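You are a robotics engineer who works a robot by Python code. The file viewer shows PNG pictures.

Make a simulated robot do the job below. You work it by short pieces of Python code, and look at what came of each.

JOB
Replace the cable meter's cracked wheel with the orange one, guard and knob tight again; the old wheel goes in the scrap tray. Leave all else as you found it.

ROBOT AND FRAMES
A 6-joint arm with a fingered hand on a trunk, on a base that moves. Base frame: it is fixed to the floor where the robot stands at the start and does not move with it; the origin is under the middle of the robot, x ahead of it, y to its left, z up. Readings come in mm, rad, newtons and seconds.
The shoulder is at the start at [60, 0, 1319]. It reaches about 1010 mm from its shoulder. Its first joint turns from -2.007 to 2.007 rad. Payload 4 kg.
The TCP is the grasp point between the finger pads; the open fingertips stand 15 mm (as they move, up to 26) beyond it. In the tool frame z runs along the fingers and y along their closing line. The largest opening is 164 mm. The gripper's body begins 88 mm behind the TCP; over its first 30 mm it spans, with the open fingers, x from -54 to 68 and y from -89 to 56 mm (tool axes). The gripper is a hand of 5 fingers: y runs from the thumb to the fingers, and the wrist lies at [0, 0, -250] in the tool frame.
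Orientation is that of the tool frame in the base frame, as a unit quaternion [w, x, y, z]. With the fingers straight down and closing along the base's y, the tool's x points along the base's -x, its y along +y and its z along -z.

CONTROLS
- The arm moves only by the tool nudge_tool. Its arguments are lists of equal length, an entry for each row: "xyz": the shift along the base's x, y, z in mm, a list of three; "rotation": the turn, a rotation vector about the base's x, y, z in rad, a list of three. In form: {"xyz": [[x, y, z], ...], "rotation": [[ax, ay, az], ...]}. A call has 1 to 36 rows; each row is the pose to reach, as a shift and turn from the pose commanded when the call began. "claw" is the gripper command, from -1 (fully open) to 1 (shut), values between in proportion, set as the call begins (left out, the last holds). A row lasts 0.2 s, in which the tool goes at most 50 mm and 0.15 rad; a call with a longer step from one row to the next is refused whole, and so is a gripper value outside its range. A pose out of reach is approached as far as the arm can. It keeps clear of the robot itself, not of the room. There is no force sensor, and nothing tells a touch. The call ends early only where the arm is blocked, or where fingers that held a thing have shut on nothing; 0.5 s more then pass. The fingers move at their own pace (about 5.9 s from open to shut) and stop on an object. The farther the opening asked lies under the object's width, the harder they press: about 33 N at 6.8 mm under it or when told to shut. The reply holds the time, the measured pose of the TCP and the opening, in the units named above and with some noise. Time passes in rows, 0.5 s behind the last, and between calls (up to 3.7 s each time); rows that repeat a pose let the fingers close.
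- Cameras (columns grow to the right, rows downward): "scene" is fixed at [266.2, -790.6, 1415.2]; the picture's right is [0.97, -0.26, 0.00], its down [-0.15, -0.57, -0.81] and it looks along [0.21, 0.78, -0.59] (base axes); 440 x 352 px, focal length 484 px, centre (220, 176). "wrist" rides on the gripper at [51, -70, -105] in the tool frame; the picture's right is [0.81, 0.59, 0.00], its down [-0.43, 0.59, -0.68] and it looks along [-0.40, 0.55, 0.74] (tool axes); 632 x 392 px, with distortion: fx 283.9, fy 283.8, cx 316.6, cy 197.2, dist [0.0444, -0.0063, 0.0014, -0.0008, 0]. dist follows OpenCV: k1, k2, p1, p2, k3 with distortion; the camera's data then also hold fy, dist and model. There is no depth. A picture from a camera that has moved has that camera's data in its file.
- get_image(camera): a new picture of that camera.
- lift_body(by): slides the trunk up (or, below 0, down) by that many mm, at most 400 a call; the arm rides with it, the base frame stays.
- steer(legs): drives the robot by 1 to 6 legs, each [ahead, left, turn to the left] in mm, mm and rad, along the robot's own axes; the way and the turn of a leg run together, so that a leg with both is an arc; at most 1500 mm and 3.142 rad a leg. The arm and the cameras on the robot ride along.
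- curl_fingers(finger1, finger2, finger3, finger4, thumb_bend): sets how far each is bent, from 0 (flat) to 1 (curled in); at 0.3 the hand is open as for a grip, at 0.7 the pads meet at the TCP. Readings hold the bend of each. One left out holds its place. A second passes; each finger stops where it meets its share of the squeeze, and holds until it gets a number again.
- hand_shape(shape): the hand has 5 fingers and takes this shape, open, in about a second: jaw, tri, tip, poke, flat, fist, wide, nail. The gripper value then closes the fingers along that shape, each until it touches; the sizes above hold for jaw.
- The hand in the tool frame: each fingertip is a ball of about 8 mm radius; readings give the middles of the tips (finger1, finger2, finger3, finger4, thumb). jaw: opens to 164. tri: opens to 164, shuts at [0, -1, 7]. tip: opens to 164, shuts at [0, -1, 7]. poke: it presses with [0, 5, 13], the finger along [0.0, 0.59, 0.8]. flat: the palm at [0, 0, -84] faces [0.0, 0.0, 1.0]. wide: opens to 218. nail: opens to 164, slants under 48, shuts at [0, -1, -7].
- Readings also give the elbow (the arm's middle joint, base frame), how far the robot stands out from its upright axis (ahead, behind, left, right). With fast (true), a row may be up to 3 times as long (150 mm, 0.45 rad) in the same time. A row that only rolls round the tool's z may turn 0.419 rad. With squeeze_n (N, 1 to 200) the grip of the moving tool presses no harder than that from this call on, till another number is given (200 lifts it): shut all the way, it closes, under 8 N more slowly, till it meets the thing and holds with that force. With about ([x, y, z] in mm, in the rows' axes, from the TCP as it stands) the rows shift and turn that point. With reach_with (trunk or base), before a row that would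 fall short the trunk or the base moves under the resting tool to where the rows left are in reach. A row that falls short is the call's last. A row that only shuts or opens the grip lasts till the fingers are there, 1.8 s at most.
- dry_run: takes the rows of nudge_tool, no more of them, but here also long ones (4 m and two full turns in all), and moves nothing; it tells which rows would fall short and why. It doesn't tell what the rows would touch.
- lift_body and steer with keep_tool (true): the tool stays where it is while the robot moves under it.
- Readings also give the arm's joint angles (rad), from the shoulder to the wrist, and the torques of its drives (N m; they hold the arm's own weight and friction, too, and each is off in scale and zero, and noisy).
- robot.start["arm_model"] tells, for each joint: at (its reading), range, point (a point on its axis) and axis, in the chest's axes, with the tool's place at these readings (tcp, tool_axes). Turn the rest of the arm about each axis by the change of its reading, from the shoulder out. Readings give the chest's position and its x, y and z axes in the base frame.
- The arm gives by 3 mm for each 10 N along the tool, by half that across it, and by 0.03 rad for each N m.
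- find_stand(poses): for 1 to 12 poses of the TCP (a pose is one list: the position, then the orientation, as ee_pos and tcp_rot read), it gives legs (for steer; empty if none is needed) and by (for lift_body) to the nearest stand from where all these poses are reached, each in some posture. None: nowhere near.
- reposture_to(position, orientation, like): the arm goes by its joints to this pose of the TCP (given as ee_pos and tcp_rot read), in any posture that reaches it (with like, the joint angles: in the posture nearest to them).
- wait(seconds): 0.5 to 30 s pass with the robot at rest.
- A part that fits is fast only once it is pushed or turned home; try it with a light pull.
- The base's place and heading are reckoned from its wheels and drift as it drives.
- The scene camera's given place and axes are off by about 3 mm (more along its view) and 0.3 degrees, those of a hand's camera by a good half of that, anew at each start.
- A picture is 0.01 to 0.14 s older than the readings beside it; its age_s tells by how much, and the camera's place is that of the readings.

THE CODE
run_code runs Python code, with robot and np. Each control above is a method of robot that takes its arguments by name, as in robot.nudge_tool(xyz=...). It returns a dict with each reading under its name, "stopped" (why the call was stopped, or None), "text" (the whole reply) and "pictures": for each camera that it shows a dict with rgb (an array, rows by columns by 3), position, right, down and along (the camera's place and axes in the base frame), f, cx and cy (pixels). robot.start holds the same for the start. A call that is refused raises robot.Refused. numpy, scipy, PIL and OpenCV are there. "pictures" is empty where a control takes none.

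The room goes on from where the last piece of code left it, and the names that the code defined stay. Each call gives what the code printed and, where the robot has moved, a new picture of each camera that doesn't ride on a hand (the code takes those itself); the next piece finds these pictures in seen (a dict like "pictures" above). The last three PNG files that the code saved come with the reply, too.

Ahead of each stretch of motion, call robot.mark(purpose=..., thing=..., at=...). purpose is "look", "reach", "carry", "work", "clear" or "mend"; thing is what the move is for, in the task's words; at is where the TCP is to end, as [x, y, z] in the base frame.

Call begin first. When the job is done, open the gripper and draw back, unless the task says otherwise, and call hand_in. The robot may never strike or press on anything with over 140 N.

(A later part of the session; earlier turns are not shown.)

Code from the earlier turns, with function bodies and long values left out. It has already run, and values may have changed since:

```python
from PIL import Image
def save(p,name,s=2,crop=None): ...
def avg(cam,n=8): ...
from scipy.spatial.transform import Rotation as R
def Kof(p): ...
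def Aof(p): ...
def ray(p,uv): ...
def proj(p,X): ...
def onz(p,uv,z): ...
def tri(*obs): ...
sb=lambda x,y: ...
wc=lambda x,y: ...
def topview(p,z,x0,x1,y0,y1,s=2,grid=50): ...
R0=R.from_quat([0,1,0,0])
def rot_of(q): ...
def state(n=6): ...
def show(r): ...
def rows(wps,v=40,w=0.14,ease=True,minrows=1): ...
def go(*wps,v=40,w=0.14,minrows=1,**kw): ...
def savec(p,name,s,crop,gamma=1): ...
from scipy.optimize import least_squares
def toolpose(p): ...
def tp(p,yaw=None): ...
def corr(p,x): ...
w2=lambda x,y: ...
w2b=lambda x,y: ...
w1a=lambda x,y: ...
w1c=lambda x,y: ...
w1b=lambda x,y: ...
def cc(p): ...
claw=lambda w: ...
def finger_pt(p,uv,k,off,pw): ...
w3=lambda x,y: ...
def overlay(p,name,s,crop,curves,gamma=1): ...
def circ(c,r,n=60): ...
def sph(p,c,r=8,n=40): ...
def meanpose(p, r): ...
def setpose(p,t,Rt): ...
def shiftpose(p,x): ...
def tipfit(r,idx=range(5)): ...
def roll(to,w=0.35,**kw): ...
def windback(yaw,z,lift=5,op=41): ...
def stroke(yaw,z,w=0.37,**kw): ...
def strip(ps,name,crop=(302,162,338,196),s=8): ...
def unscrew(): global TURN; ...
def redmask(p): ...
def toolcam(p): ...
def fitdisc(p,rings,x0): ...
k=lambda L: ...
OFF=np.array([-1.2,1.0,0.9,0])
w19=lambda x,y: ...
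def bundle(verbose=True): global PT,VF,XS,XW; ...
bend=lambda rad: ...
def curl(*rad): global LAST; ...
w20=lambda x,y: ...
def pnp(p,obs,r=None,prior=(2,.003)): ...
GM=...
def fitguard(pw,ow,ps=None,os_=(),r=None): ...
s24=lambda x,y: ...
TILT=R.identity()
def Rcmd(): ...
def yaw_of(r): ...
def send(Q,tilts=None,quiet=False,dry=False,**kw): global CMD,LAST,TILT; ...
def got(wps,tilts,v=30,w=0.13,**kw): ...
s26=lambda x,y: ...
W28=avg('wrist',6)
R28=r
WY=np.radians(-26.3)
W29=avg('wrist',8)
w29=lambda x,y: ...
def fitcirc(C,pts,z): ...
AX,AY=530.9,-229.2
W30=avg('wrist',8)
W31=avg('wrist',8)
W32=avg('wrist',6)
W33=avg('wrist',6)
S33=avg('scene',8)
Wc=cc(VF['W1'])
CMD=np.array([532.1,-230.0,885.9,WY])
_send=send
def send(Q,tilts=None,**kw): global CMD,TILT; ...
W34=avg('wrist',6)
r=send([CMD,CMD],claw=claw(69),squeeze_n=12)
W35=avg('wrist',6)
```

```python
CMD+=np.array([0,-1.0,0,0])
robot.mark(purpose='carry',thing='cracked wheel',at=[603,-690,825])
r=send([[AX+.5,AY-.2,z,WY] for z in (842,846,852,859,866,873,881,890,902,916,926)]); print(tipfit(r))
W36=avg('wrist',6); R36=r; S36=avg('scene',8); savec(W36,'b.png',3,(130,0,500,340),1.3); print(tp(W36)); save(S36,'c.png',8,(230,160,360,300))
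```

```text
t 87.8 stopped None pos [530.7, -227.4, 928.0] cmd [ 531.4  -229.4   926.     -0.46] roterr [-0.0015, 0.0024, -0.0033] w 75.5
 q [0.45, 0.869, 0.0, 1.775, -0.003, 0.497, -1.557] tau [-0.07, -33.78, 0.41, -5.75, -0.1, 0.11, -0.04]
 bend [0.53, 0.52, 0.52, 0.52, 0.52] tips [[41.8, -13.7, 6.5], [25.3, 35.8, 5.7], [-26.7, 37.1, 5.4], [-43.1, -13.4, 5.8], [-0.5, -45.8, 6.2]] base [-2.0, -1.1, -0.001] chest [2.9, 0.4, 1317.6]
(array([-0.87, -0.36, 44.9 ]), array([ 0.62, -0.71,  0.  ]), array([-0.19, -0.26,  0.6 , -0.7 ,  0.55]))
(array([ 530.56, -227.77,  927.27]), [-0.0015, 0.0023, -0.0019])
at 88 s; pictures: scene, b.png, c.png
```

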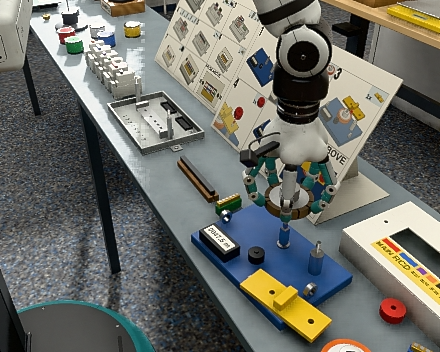

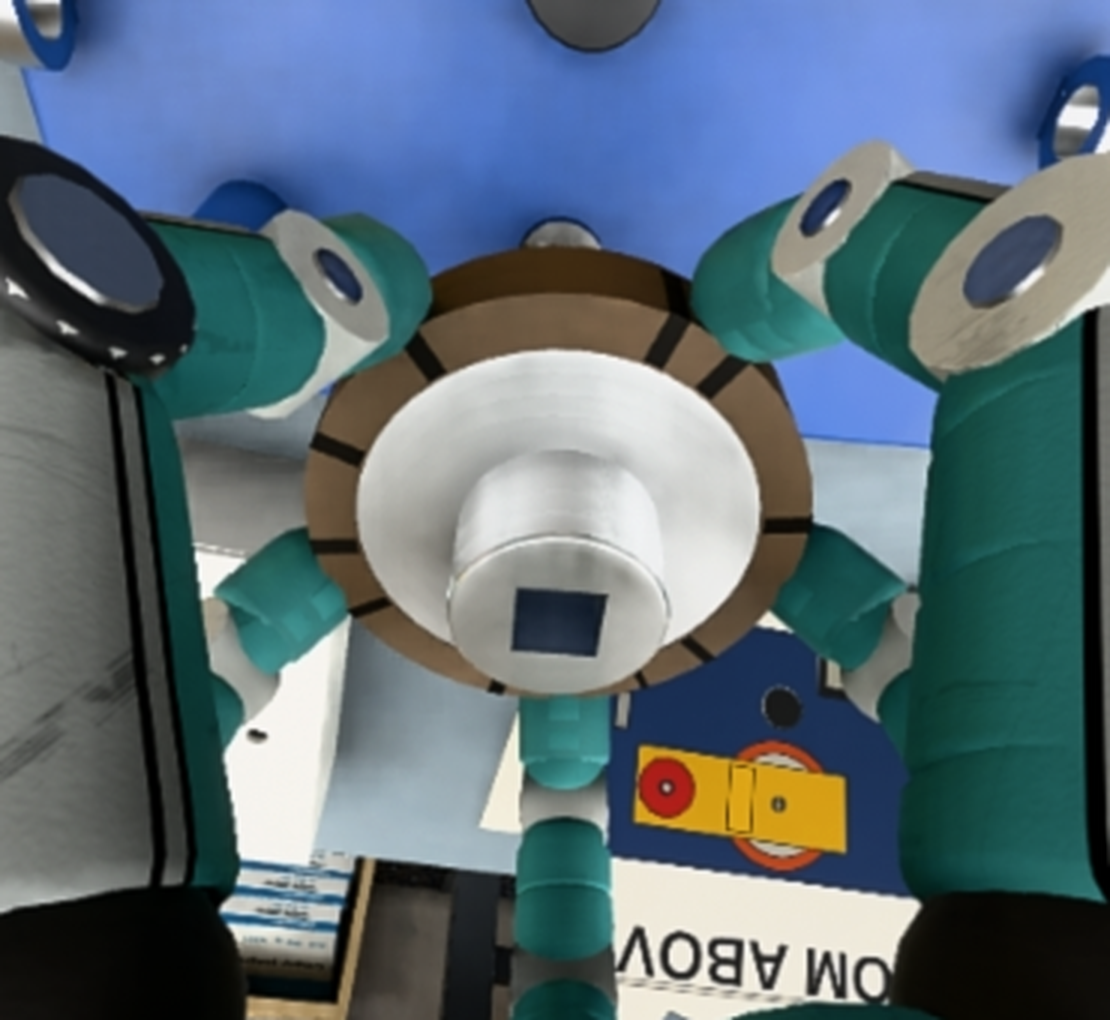

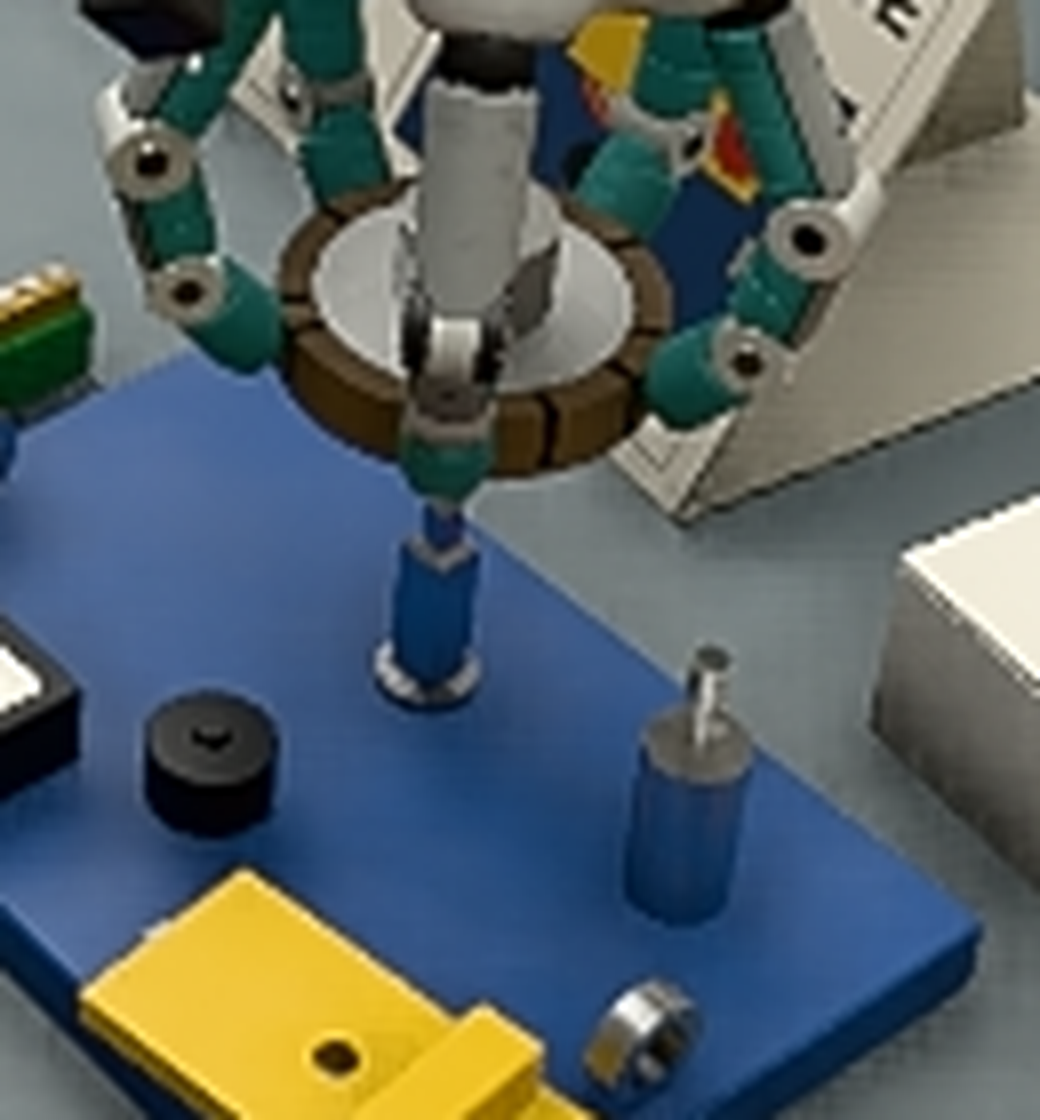

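```python
b0=np.array(LAST['robot x, y, heading'])
r=robot.steer(legs=[[50,-265,0]]); LAST=r
b1=np.array(r['robot x, y, heading']); dth=b1[2]-b0[2]
CMD[:2]=b1[:2]+R.from_rotvec([0,0,dth]).apply(np.r_[CMD[:2]-b0[:2],0])[:2]; CMD[3]+=dth
show(r)
W37=avg('wrist',6); R37=r; S37=avg('scene',8); savec(W37,'b.png',2,None,1.3); print(tp(W37)); save(S37,'c.png',5,(180,150,440,352))
```

```text
t 90.1 stopped None pos [583.5, -489.3, 927.6] cmd [ 584.06 -486.67  926.     -0.44] roterr [0.0009, 0.0039, -0.0057] w 75.5
 q [0.452, 0.871, 0.0, 1.775, -0.003, 0.497, -1.559] tau [-0.32, -35.1, 0.51, -4.87, -0.06, 0.0, -0.04]
 bend [0.53, 0.52, 0.52, 0.52, 0.52] tips [[41.8, -13.7, 6.5], [25.3, 35.8, 5.7], [-26.7, 37.1, 5.4], [-43.1, -13.4, 5.8], [-0.5, -45.8, 6.2]] base [47.3, -266.4, 0.014] chest [52.9, -266.7, 1318.3]
(array([ 582.06, -488.94,  927.21]), [-0.0007, 0.0048, -0.0086])
at 90 s; pictures: scene, b.png, c.png
```

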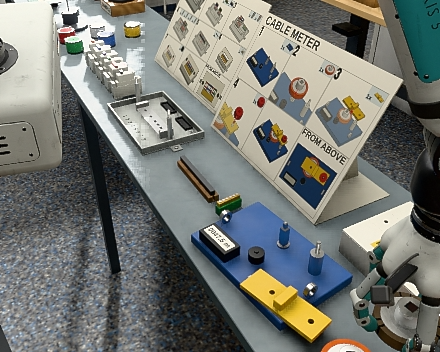

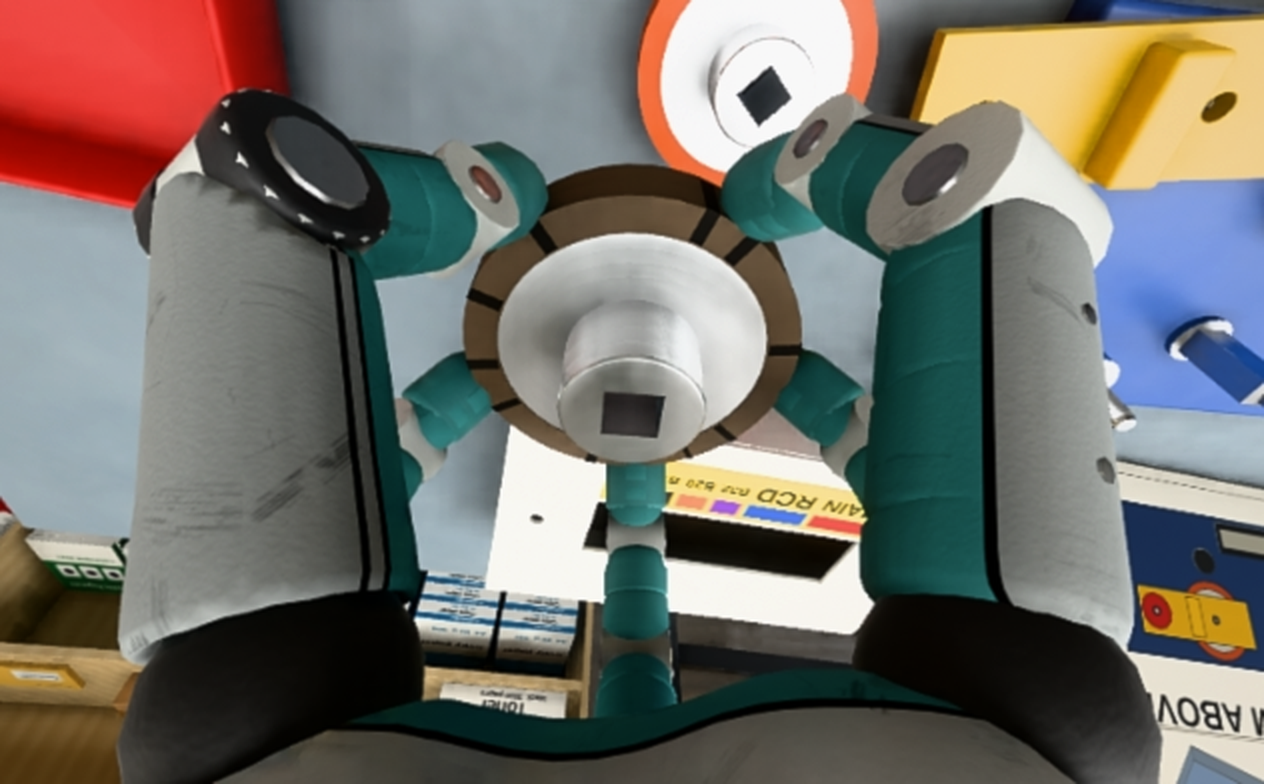

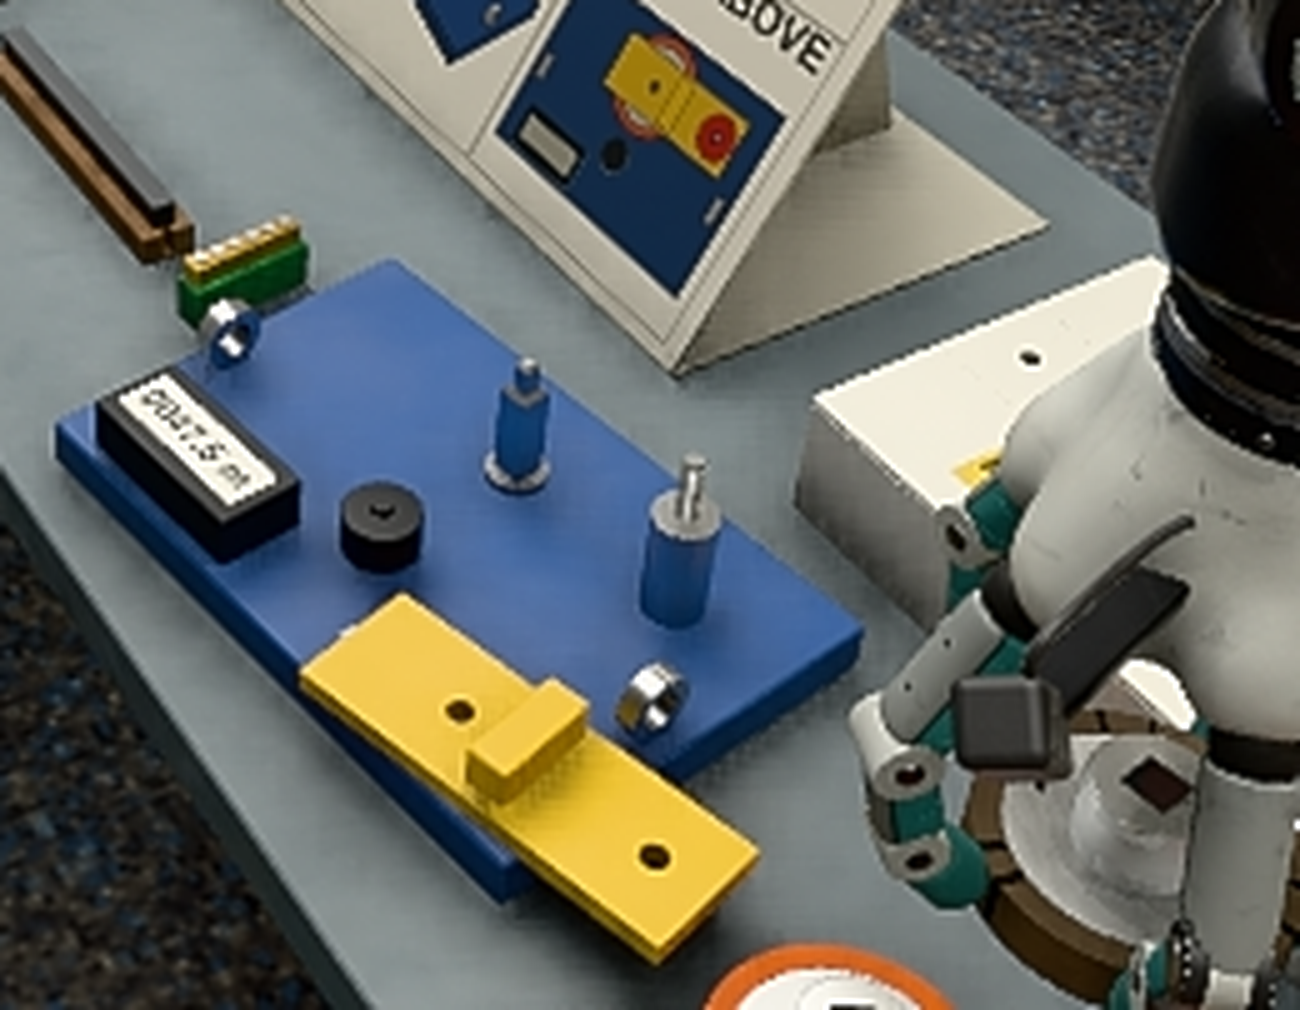

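```python
s37=lambda x,y:np.array([180+x/5,150+y/5])
h=lambda x,y:np.array([x,y])/2
xg,tg,Rg=fitguard(W28,[('sh',h(481,44)),('gFR',h(338,60)),('gFL',h(718,345)),('rib2',h(677,143)),('rib1',h(711,184)),('rib4',h(607,276))],S37,[('gNL',s37(300,671)),('gFL',s37(402,592)),('gNR',s37(659,950)),('gFR',s37(761,852)),('sh',s37(654,856)),('hole',s37(459,710))],R28)
print(tg,(Rg*R0.inv()).as_rotvec().round(3).tolist())
GW={n:tg+Rg.apply(GM[n]) for n in GM}; TG,RGp=tg,Rg
savec(W37,'a.png',5,(310,0,632,230),2)
```

```text
guard in tool [ 11.15 -17.28  50.64] [10.24  1.62 -8.16] res [-0.   0.8 -0.4 -0.3 -0.4  0.4 -0.7  0.5  1.5 -0.1 -0.5 -0.1 -0.8  0.6 -0.5  0.1  0.2  1.  -0.   0.3 -0.1  0.8 -0.2  0.8]
[ 484.12 -351.62  827.62] [0.017, 0.007, 0.518]
at 90 s; pictures: a.png
```

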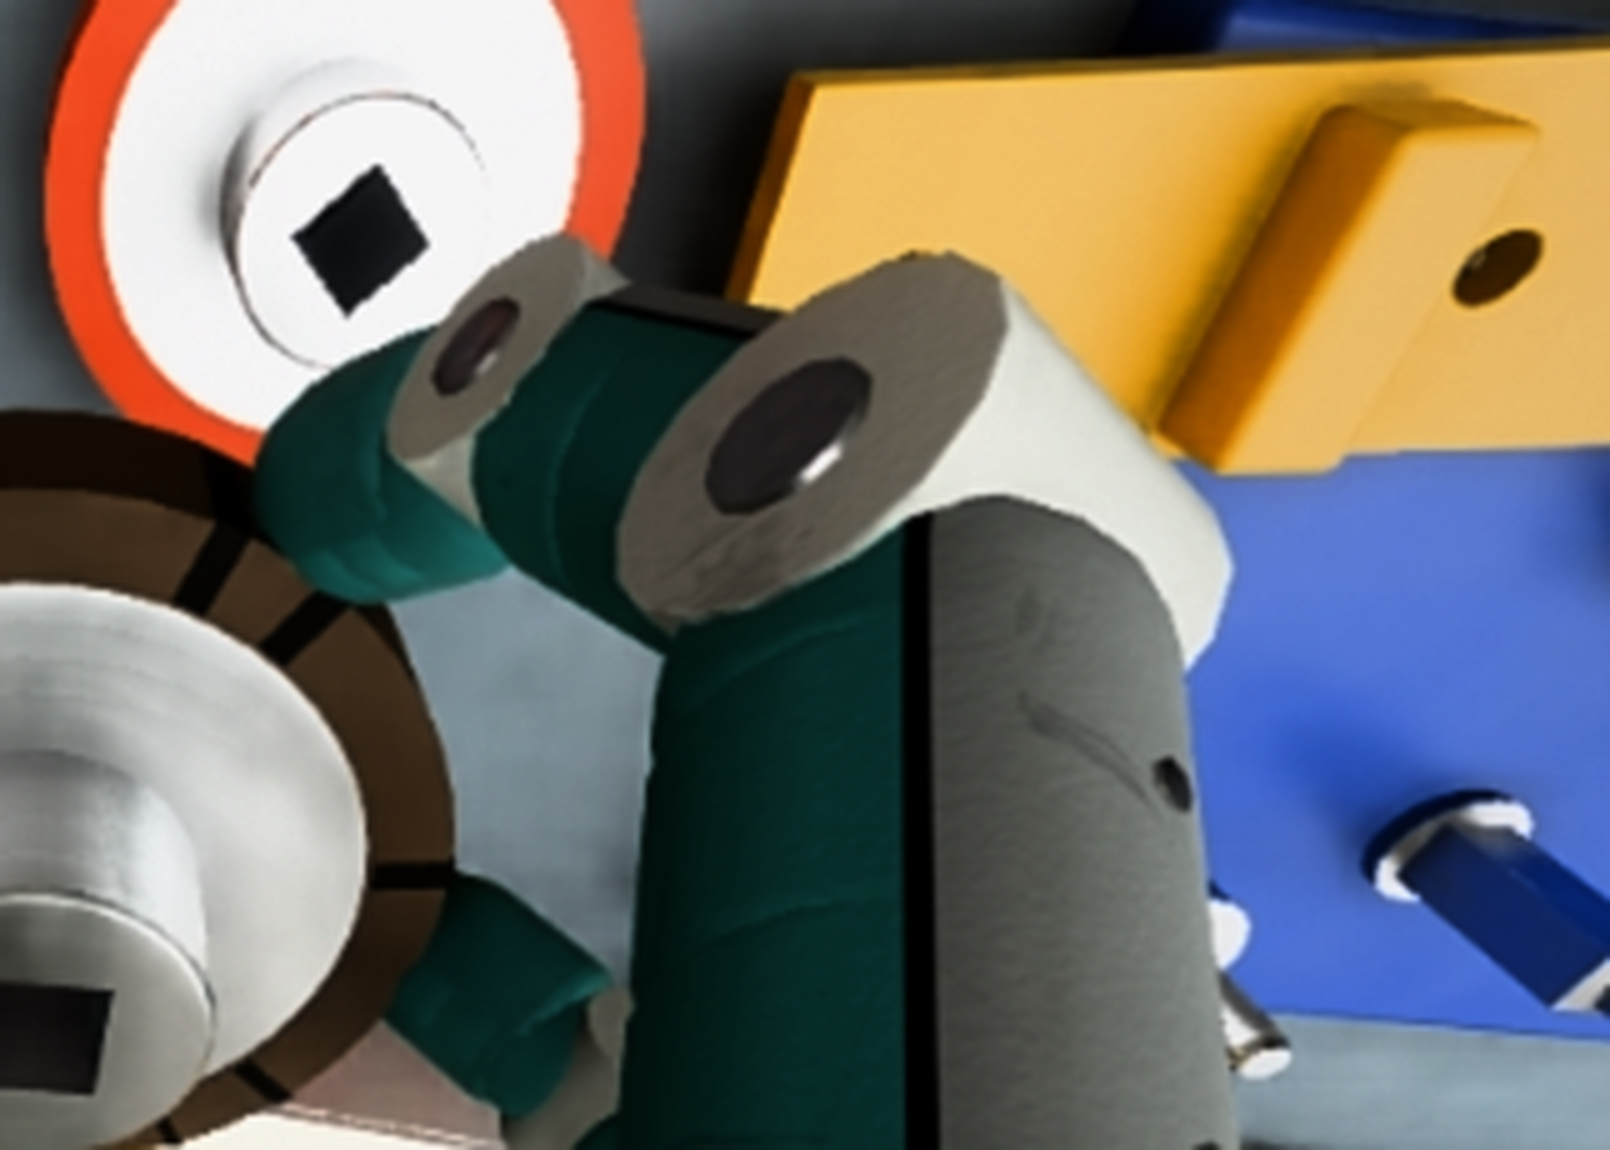

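```python
w37=lambda x,y:np.array([310+x/5,y/5])
ODO=np.zeros(3); PIV=np.array([550,-400,0.])
def world(p,o=None):
    o=ODO if o is None else o; t,Rt=toolpose(p); Rz=R.from_rotvec([0,0,o[2]])
    return setpose(p,PIV+Rz.apply(t-PIV)+[o[0],o[1],0],Rz*Rt)
SQ=np.mean([PT['sq%d'%i] for i in (1,2,3,4)],0)
sq37=[w37(379,163),w37(290,237),w37(349,320),w37(432,243)]
o37=[(SQ,np.mean(sq37,0)),(PT['stud'],w37(1266,1061)),(GW['hole'],w37(1497,267)),(GW['gNR'],w37(810,85)),(GW['rib2'],w37(1408,131)),(GW['rib3'],w37(1215,477)),(GW['rib4'],w37(1338,472)),(GW['rib1'],w37(1543,125))]
p=meanpose(W37,R37)
s=least_squares(lambda o:np.r_[np.ravel([(proj(cc(shiftpose(world(p,o[:3]),np.r_[0,0,o[3],0,0,0])),X)[0]-u)/.6 for X,u in o37]),o[2]/.005,o[3]/1],np.zeros(4),x_scale='jac')
print(s.x.round(4).tolist(),s.fun); ODO=s.x[:3]
C=cc(world(p))
P=np.array([onz(C,u,837) for u in sq37]); D=np.roll(P,-1,0)-P; print('sq',P.mean(0),np.linalg.norm(D,axis=1),np.degrees(np.arctan2(D[:,1],D[:,0]))%90)
for z in (816,818): print(fitcirc(C,[w37(*a) for a in [(82,5),(44,200),(75,345),(150,435),(240,462),(620,240),(646,100),(634,5)]],z))
print(tp(world(p)))
```

```text
[-0.6705, 2.1981, -0.001, 0.9327] [ 0.16 -1.62  1.33  1.51  0.8  -0.41 -0.53  0.75 -1.18  1.39 -0.28 -1.35 -1.25 -1.16  1.07  0.87 -0.2   0.93]
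sq [ 534.88 -465.82  837.  ] [12.63 13.26 12.72 12.02] [67.34 70.29 72.93 70.73]
(array([ 533.72, -466.75,   40.06]), np.float64(0.69))
(array([ 533.49, -467.3 ,   39.69]), np.float64(0.69))
(array([ 582.02, -486.96,  927.4 ]), [0.0001, 0.0043, -0.0082])
at 90 s; pictures: none, as the robot has not moved
```

```python
CMD=np.array([583.2,-488.0,926,CMD[3]-.0055])
r=go([552,-690,922,np.radians(-31)],v=38)
W38=avg('wrist',6); R38=r; savec(W38,'b.png',2,None,1.0); print(tp(world(W38)))
```

```text
t 91.9 stopped None pos [551.7, -689.6, 926.4] cmd [ 552.   -690.    922.     -0.54] roterr [0.003, 0.0033, -0.0013] w 75.5
 q [0.777, 1.038, 0.0, 1.412, -0.002, 0.695, -1.796] tau [-0.67, -39.92, 0.76, -6.84, -0.29, -0.03, 0.02]
 bend [0.53, 0.52, 0.52, 0.52, 0.52] tips [[41.8, -13.7, 6.5], [25.3, 35.8, 5.7], [-26.7, 37.1, 5.4], [-43.1, -13.4, 5.8], [-0.5, -45.8, 6.2]] base [47.3, -266.5, 0.014] chest [52.7, -266.9, 1318.6]
(array([ 550.23, -687.25,  925.39]), [0.003, 0.004, 0.0006])
at 92 s; pictures: scene, b.png
```

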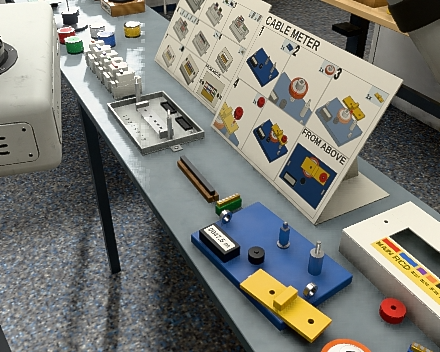

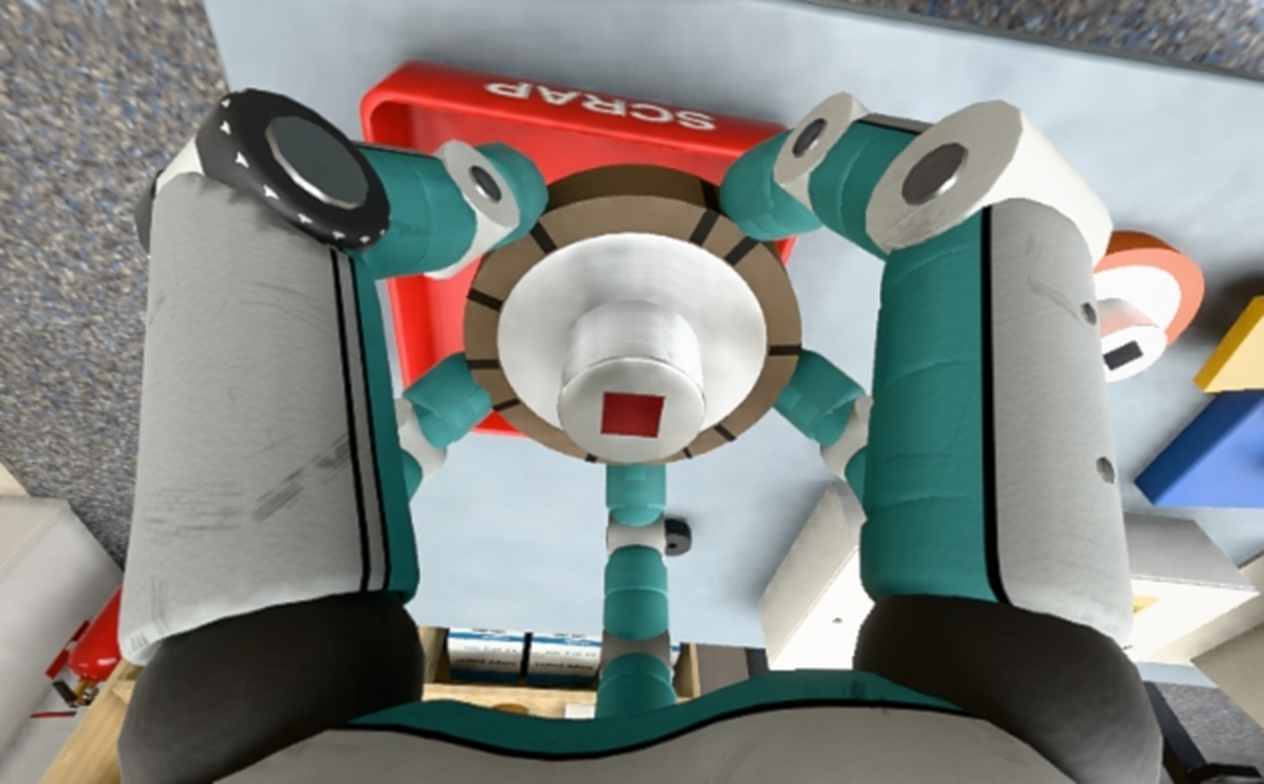

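```python
C=cc(world(meanpose(W38,R38))); C1=cc(VF['W1']); C37=cc(world(meanpose(W37,R37)))
a=np.radians(14); TN=np.array([np.cos(a),np.sin(a),0]); TL=np.array([-np.sin(a),np.cos(a),0]); TC=np.array([603.5,-690,0])
f=lambda X:(round((X-TC)@TN,1),round((X-TC)@TL,1))
for z in (834,838,842):
    print(z,'W38 inner front',[f(onz(C,h(*u),z)) for u in [(400,100),(560,124),(720,152)]],'right',[f(onz(C,h(*u),z)) for u in [(372,135),(399,300),(411,375)]],'back outer',f(onz(C,h(500,435),z)),'left outer',f(onz(C,h(793,245),z)))
    print('   W1 outer',[f(onz(C1,w1b(*u),z)) for u in [(330,452),(840,560),(240,590),(775,725),(300,803)]])
print('foot',[f(onz(C,h(*u),804)) for u in [(420,62),(770,122)]],[f(onz(C1,w1b(*u),804)) for u in [(350,343),(820,447)]],'floor edge',[f(onz(C,h(430,300),z)) for z in (806,808)])
print(tp(world(meanpose(W38,R38))))
```

```text
834 W38 inner front [(np.float64(-69.0), np.float64(-62.5)), (np.float64(-70.1), np.float64(-12.3)), (np.float64(-69.5), np.float64(41.7))] right [(np.float64(-56.6), np.float64(-72.9)), (np.float64(7.7), np.float64(-72.3)), (np.float64(48.2), np.float64(-71.9))] back outer (np.float64(82.4), np.float64(-32.3)) left outer (np.float64(-40.3), np.float64(77.9))
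   W1 outer [(np.float64(-64.9), np.float64(71.0)), (np.float64(64.9), np.float64(70.7)), (np.float64(-73.1), np.float64(12.4)), (np.float64(77.9), np.float64(-1.4)), (np.float64(-35.0), np.float64(-79.9))]
838 W38 inner front [(np.float64(-70.3), np.float64(-61.2)), (np.float64(-71.3), np.float64(-12.0)), (np.float64(-70.8), np.float64(40.9))] right [(np.float64(-58.2), np.float64(-71.4)), (np.float64(4.9), np.float64(-70.8)), (np.float64(44.5), np.float64(-70.4))] back outer (np.float64(78.0), np.float64(-31.6)) left outer (np.float64(-42.2), np.float64(76.4))
   W1 outer [(np.float64(-65.8), np.float64(75.7)), (np.float64(62.3), np.float64(75.4)), (np.float64(-73.9), np.float64(17.9)), (np.float64(75.1), np.float64(4.2)), (np.float64(-36.2), np.float64(-73.2))]
842 W38 inner front [(np.float64(-71.6), np.float64(-60.0)), (np.float64(-72.6), np.float64(-11.7)), (np.float64(-72.1), np.float64(40.1))] right [(np.float64(-59.8), np.float64(-69.9)), (np.float64(2.0), np.float64(-69.3)), (np.float64(40.8), np.float64(-68.9))] back outer (np.float64(73.6), np.float64(-30.9)) left outer (np.float64(-44.1), np.float64(74.9))
   W1 outer [(np.float64(-66.7), np.float64(80.4)), (np.float64(59.7), np.float64(80.1)), (np.float64(-74.7), np.float64(23.4)), (np.float64(72.4), np.float64(9.9)), (np.float64(-37.5), np.float64(-66.5))]
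foot [(np.float64(-72.7), np.float64(-63.8)), (np.float64(-73.0), np.float64(63.6))] [(np.float64(-63.8), np.float64(76.7)), (np.float64(60.3), np.float64(76.9))] floor edge [(np.float64(25.5), np.float64(-68.7)), (np.float64(24.1), np.float64(-68.1))]
(array([ 550.48, -687.33,  925.89]), [0.003, 0.0036, -0.0008])
at 92 s; pictures: none, as the robot has not moved
```

```python
yw=CMD[3]
r=got([[598,-693,885,yw],[603.6,-693.3,850,yw],[603.6,-693.3,819.3,yw]],[[0,0,0]]*3,v=[25,18,10])
W39=avg('wrist',6); R39=r; savec(W39,'b.png',2,None,1.0); print(tp(world(meanpose(W39,R39))))
```

```text
t 94.0 stopped None pos [603.1, -695.7, 821.7] cmd [ 603.6  -693.3   819.3    -0.54] roterr [0.003, 0.0033, -0.0013] w 75.5
 q [0.726, 1.379, 0.0, 1.031, -0.002, 0.735, -1.745] tau [-0.56, -41.31, 0.53, -6.66, -0.29, -0.07, -0.02]
 bend [0.53, 0.52, 0.52, 0.52, 0.52] tips [[41.8, -13.7, 6.5], [25.3, 35.8, 5.7], [-26.7, 37.1, 5.4], [-43.1, -13.4, 5.8], [-0.5, -45.8, 6.2]] base [47.3, -266.5, 0.014] chest [52.9, -267.0, 1318.7]
(array([ 601.44, -692.72,  821.32]), [0.0037, 0.0043, -0.0017])
at 94 s; pictures: scene, b.png
```

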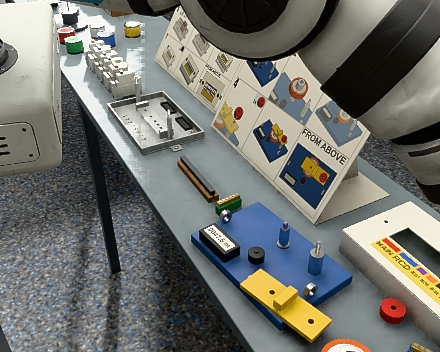

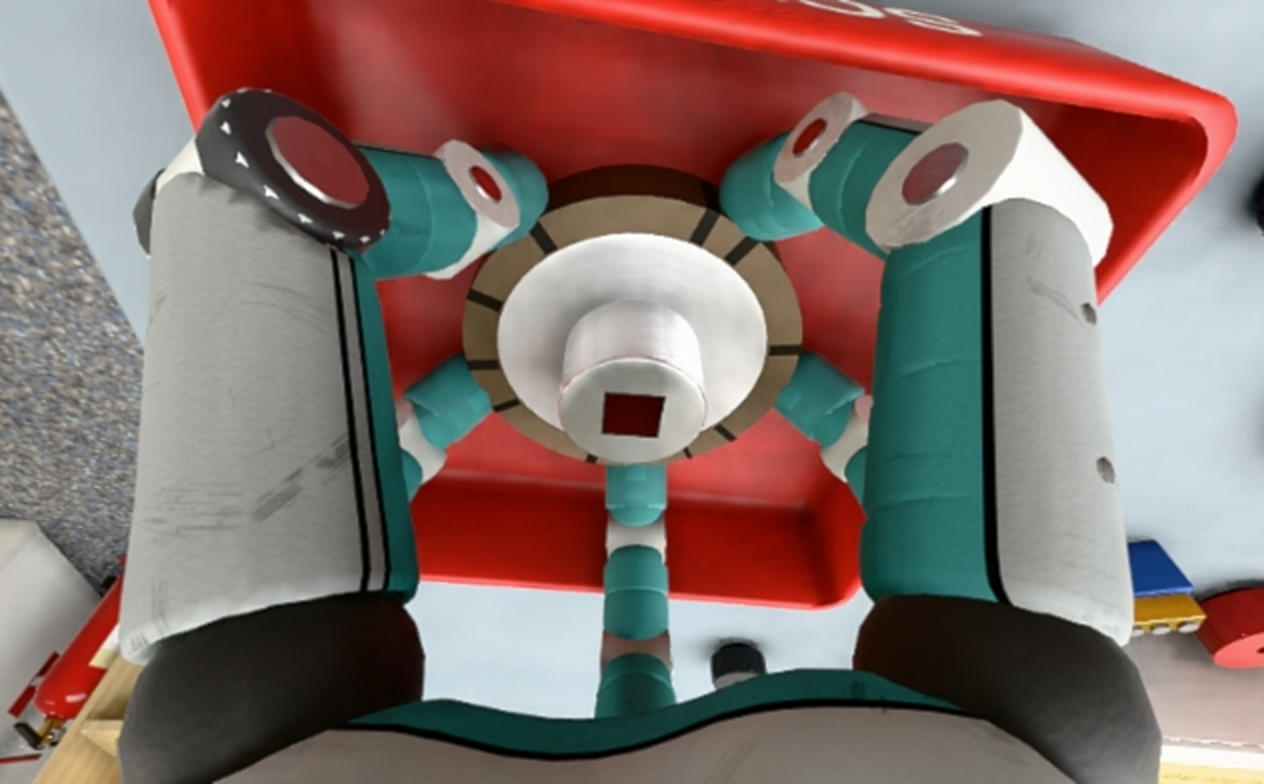

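```python
robot.mark(purpose='clear',thing='cracked wheel',at=[602,-692,885])
r=send([CMD+[0,0,dz,0] for dz in (0,0,6,20,42,66)],claw=claw(84))
W40=avg('wrist',3)
robot.mark(purpose='reach',thing='orange wheel',at=[534,-466,820])
OFF=np.array([-1.5,1.0,1.7,0]); PY=np.radians(20.5)
r=got([[585,-630,905,yw+.25],[535.7,-467.2,872,PY]],[[0,0,0]]*2,v=32,claw=claw(88))
W41=avg('wrist',8); R41=r; S41=avg('scene',4); savec(W40,'a.png',1.5,None,1.0); savec(W41,'b.png',2,None,1.3); savec(W41,'c.png',6,(225,25,415,200),2.5); print(tp(world(meanpose(W41,R41))))
```

```text
t 96.5 stopped None pos [602.8, -694.8, 886.0] cmd [ 603.6  -693.3   885.3    -0.54] roterr [0.003, 0.0033, -0.0013] w 84.0
 q [0.726, 1.222, 0.0, 1.155, -0.002, 0.768, -1.745] tau [-0.61, -39.84, 0.29, -7.05, -0.19, 0.14, -0.03]
 bend [0.5, 0.5, 0.5, 0.5, 0.5] tips [[46.6, -15.2, 6.6], [28.6, 40.1, 6.6], [-29.2, 39.7, 5.5], [-47.1, -16.2, 6.0], [-0.1, -48.7, 6.7]] base [47.3, -266.5, 0.014] chest [52.7, -266.8, 1318.6]
t 98.7 stopped None pos [534.9, -467.4, 872.6] cmd [ 535.7  -467.2   872.      0.36] roterr [-0.0004, 0.002, 0.0021] w 88.4
 q [0.454, 0.935, 0.0, 1.894, -0.003, 0.312, -2.372] tau [-0.02, -32.38, 0.58, -3.54, -0.09, 0.0, -0.07]
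 bend [0.49, 0.49, 0.49, 0.49, 0.48] tips [[48.0, -16.0, 6.0], [29.9, 41.7, 6.1], [-30.9, 42.1, 7.0], [-48.6, -15.8, 6.0], [-0.1, -51.2, 5.5]] base [47.3, -266.5, 0.014] chest [52.7, -265.6, 1318.6]
(array([ 533.01, -465.78,  872.28]), [-0.0012, 0.0023, 0.0001])
at 99 s; pictures: scene, a.png, b.png, c.png
```

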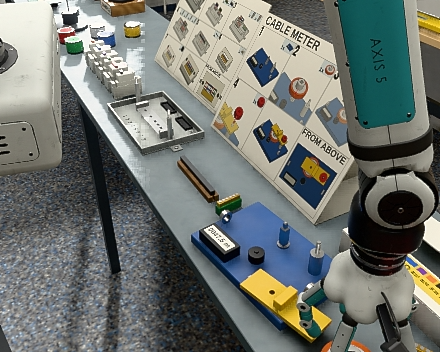

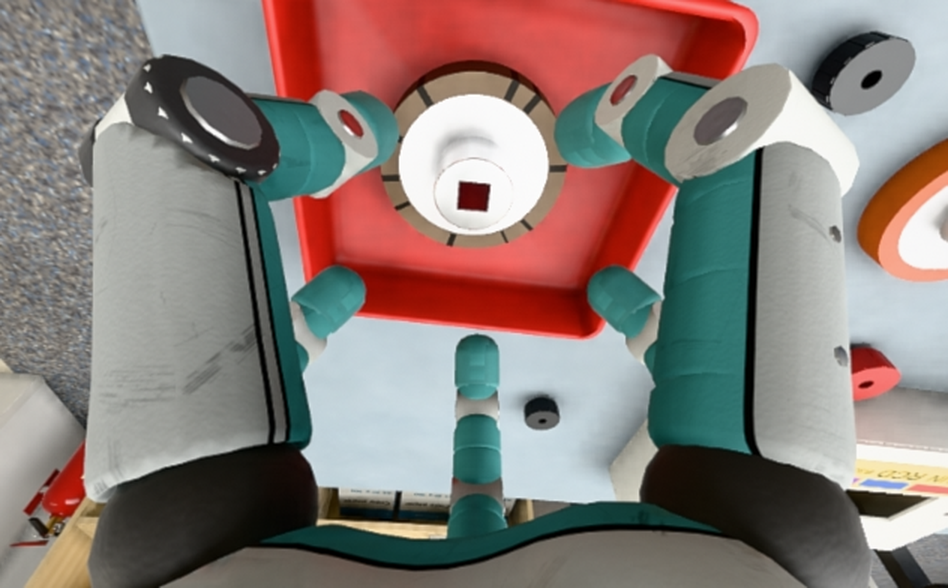

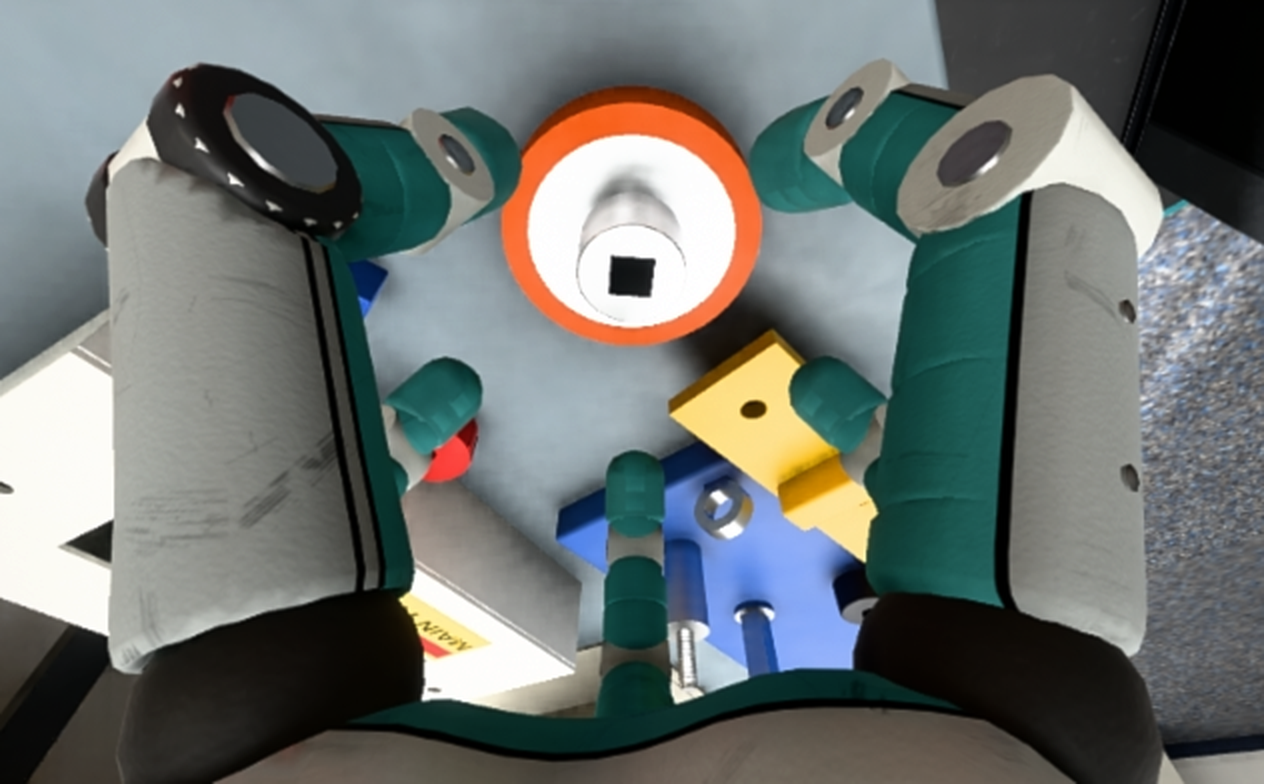

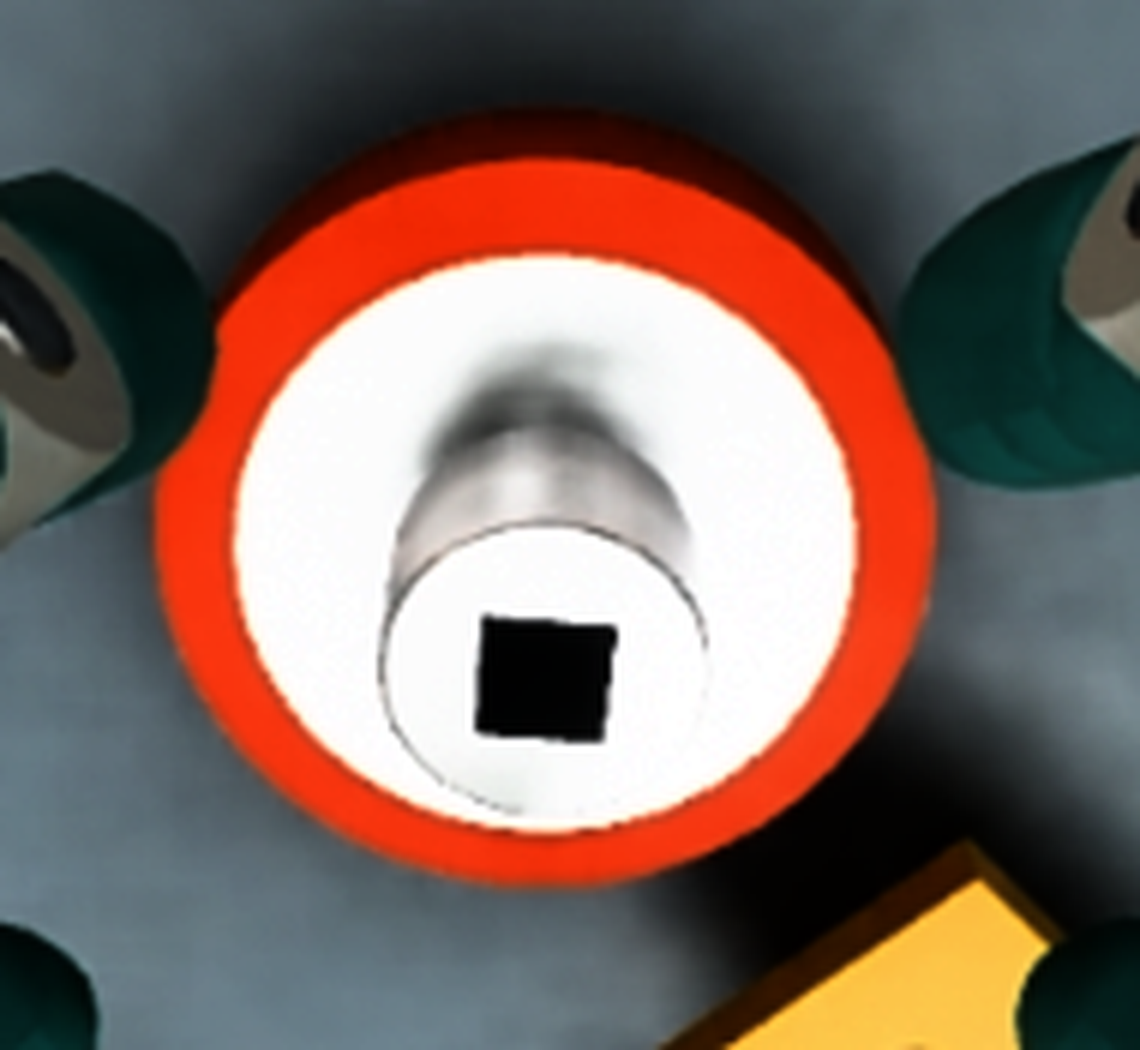

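```python
from scipy.ndimage import map_coordinates
def edge_fit(p,curves_fn,x0,C=None,iters=(3,2,1.5),prior=None,minG=6,ret=False):
    # curves_fn(x) -> (points Nx3, tangents Nx3); snaps to colour edges along the normals
    img=p['rgb'].astype(float); x=np.array(x0,float); C=C or cc(p)
    teal=((img[...,1]>img[...,0]*1.35)&(img[...,1]>img[...,2]*.85)&(img[...,2]>img[...,1]*.6)).astype(float)
    for rng in iters:
        P,T=curves_fn(x); U=proj(C,P); D=proj(C,P+.2*T)-U; D/=np.linalg.norm(D,axis=1,keepdims=True); N=np.stack([-D[:,1],D[:,0]],1)
        s=np.arange(-rng-1,rng+1.01,.25); Q=U[:,None]+s[None,:,None]*N[:,None]-.5
        I=np.stack([map_coordinates(img[...,c],[Q[...,1],Q[...,0]],order=3,mode='nearest') for c in range(3)],-1)
        G=np.linalg.norm(I[:,4:]-I[:,:-4],axis=-1); ss=s[2:-2]; j=G.argmax(1); ok=(G.max(1)>minG)&(j>0)&(j<len(ss)-1)
        ok&=map_coordinates(teal,[Q[...,1],Q[...,0]],order=0).max(1)<.5
        ok&=(U[:,0]>3)&(U[:,1]>3)&(U[:,0]<img.shape[1]-3)&(U[:,1]<img.shape[0]-3)
        j=np.clip(j,1,len(ss)-2); i=np.arange(len(j)); a,b,c=G[i,j-1],G[i,j],G[i,j+1]; off=ss[j]+.25*.5*(a-c)/np.minimum(a-2*b+c,-1e-6)
        E=U+off[:,None]*N
        def res(y):
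            o=((proj(C,curves_fn(y)[0])-E)*N).sum(1)[ok]/.3
            return o if prior is None else np.r_[o,(y-x0)/prior]
        sol=least_squares(res,x,loss='cauchy',x_scale='jac'); x=sol.x
    print('n',ok.sum(),'median',np.median(np.abs(sol.fun[:ok.sum()]))*.3)
    return x
def ring(rad,z,a0=0,a1=360,n=60):
    a=np.radians(np.linspace(a0,a1,n,endpoint=False)); return np.stack([rad*np.cos(a),rad*np.sin(a),z+0*a],1),np.stack([-np.sin(a),np.cos(a),0*a],1)
def seg(a,b,n=10,m=.12):
    a=np.array(a,float);b=np.array(b,float); t=np.linspace(m,1-m,n); return a+np.outer(t,b-a),np.tile((b-a)/np.linalg.norm(b-a),(n,1))
def join(L): return np.vstack([l[0] for l in L]),np.vstack([l[1] for l in L])
def posed(M): return lambda x:(x[:3]+(R.from_rotvec([x[3],x[4],0])*R.from_rotvec([0,0,x[5]])).apply(M[0]),(R.from_rotvec([x[3],x[4],0])*R.from_rotvec([0,0,x[5]])).apply(M[1]))
q=6.4; cs=[(q,q,-20),(-q,q,-20),(-q,-q,-20),(q,-q,-20)]
WM=join([ring(40,0,n=90),ring(32,0,-170,62),ring(15.6,-20,n=30)]+[seg(cs[i],cs[(i+1)%4],12) for i in range(4)])
def fitwheel(p,x0):
    x=edge_fit(p,posed(WM),x0,toolcam(p),iters=(4,2,1.5)); print('wheel in tool',x[:3],np.degrees(x[3:])); return x
x29=fitwheel(W29,[0,0,73.5,0,0,np.radians(42)]); x30=fitwheel(W30,[0,0,2,0,0,np.radians(42)]); x35=fitwheel(W35,[0,0,1,0,0,np.radians(42)]); x36=fitwheel(W36,x35)
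x41=fitwheel(W41,[0,0,55.5,0,0,np.radians(41)])
```

```text
n 216 median 0.17693288478328376
wheel in tool [-0.76  0.09 73.69] [ 0.08  0.27 42.61]
n 213 median 0.141262429515874
wheel in tool [-0.55  0.78  2.9 ] [ 0.03 -0.17 41.91]
n 184 median 0.14466627514194388
wheel in tool [-1.55  0.63  1.02] [-0.11 -0.04 41.96]
n 192 median 0.21480193986503401
wheel in tool [-1.58  0.44  0.88] [-0.22 -0.05 42.26]
n 207 median 0.15557544675936733
wheel in tool [-1.37 -0.28 56.37] [ 0.1   0.07 40.5 ]
at 99 s; pictures: none, as the robot has not moved
```

```python
r=go([536.8,-467.6,817.4,PY],v=12)
W42=avg('wrist',6); R42=r; x42=fitwheel(W42,[-.5,.5,2,0,0,x41[5]])
r=send([CMD,CMD],claw=claw(69),squeeze_n=12); print(tipfit(r))
W43=avg('wrist',6); R43=r; x43=fitwheel(W43,x42); savec(W43,'b.png',2,None,1.3)
```

```text
t 100.2 stopped None pos [537.6, -469.4, 818.6] cmd [ 536.8  -467.6   817.4     0.36] roterr [0.0016, 0.0023, -0.0018] w 88.4
 q [0.456, 1.079, 0.0, 1.803, 0.002, 0.26, -2.375] tau [-0.45, -32.15, 0.78, -3.27, -0.29, -0.04, -0.03]
 bend [0.49, 0.49, 0.49, 0.49, 0.48] tips [[48.0, -16.0, 6.0], [29.9, 41.7, 6.1], [-30.9, 42.1, 7.0], [-48.6, -15.8, 6.0], [-0.1, -51.2, 5.5]] base [47.3, -266.5, 0.014] chest [52.6, -265.5, 1318.6]
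n 208 median 0.17000094823361722
wheel in tool [-0.06  1.19  3.07] [-0.06  0.06 41.54]
t 101.6 stopped None pos [537.7, -469.4, 818.2] cmd [ 536.8  -467.6   817.4     0.36] roterr [0.0016, 0.0023, -0.0018] w 75.5
 q [0.456, 1.08, 0.0, 1.803, 0.0, 0.258, -2.374] tau [-0.13, -33.61, 0.58, -3.33, -0.06, -0.07, -0.07]
 bend [0.52, 0.52, 0.52, 0.52, 0.52] tips [[44.0, -14.0, 5.4], [27.6, 36.2, 5.7], [-25.3, 36.0, 5.8], [-42.1, -14.3, 5.7], [0.7, -45.0, 5.9]] base [47.3, -266.5, 0.014] chest [52.7, -265.6, 1318.6]
(array([ 1.01, -0.24, 45.03]), array([-0.86, -0.58,  0.  ]), array([ 0.11,  0.08, -0.25,  0.32, -0.27]))
n 185 median 0.20251828222295554
wheel in tool [-0.21  0.69  2.75] [-0.09  0.16 40.58]
at 102 s; pictures: scene, b.png
```

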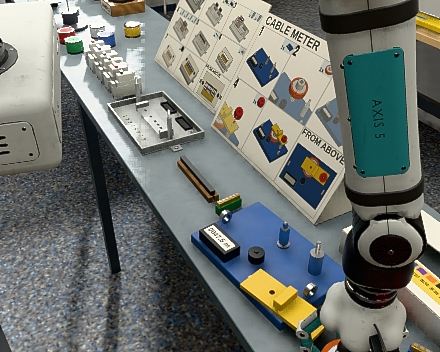

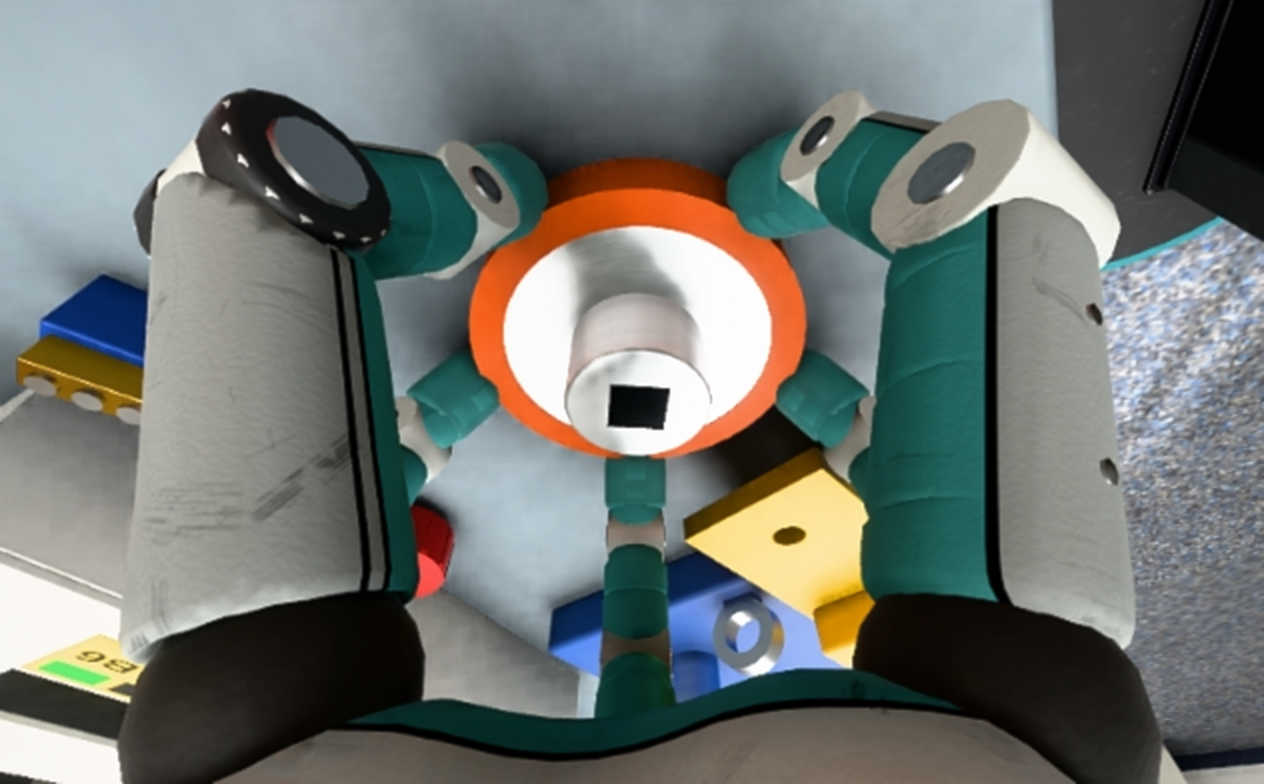

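```python
robot.mark(purpose='carry',thing='orange wheel',at=[530,-228,843])
r=send([CMD+[0,0,dz,0] for dz in (3,10,20,27)])
W44=avg('wrist',4); x44=fitwheel(W44,x43)
assert x44[2]<3.6
IY=np.radians(-27.6)
r=got([[536,-455,885,PY-.03],[534,-385,925,PY-.25],[532,-270,925,IY+.08],[531.4,-229.3,898,IY]],[[0,0,0]]*4,v=[20,30,36,18])
W45=avg('wrist',8); R45=r; S45=avg('scene',8); x45=fitwheel(W45,x44); savec(W45,'b.png',2,None,1.3); save(S45,'c.png',8,(230,160,360,300)); print(tp(world(meanpose(W45,R45))))
```

```text
t 103.0 stopped None pos [536.5, -470.2, 846.4] cmd [ 536.8  -467.6   844.4     0.36] roterr [0.0016, 0.0023, -0.0018] w 75.5
 q [0.457, 1.009, 0.0, 1.847, 0.002, 0.288, -2.377] tau [-0.21, -32.88, 0.44, -3.86, -0.12, 0.12, -0.04]
 bend [0.52, 0.52, 0.52, 0.52, 0.52] tips [[44.0, -14.0, 5.4], [27.6, 36.2, 5.7], [-25.3, 36.0, 5.8], [-42.1, -14.3, 5.7], [0.7, -45.0, 5.9]] base [47.3, -266.5, 0.014] chest [52.8, -265.6, 1318.6]
n 194 median 0.2396670475665948
wheel in tool [-0.17  0.69  2.8 ] [ 0.01  0.16 39.77]
t 106.9 stopped None pos [531.5, -231.1, 900.1] cmd [ 531.4  -229.3   898.     -0.48] roterr [-0.0034, 0.0029, -0.001] w 75.0
 q [-0.073, 0.813, 0.0, 2.079, -0.007, 0.251, -1.002] tau [-0.01, -29.0, 0.36, -3.66, -0.19, -0.01, -0.08]
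 bend [0.52, 0.52, 0.52, 0.52, 0.52] tips [[44.0, -14.0, 5.4], [27.4, 36.8, 6.1], [-26.8, 36.1, 6.2], [-42.1, -14.3, 5.7], [0.7, -45.0, 5.9]] base [47.3, -266.5, 0.014] chest [54.5, -265.5, 1318.2]
n 191 median 0.1966762585527597
wheel in tool [-0.31  0.7   2.81] [ 0.2  -0.08 41.23]
(array([ 530.19, -228.48,  900.22]), [-0.0034, 0.0029, -0.0009])
at 107 s; pictures: scene, b.png, c.png
```

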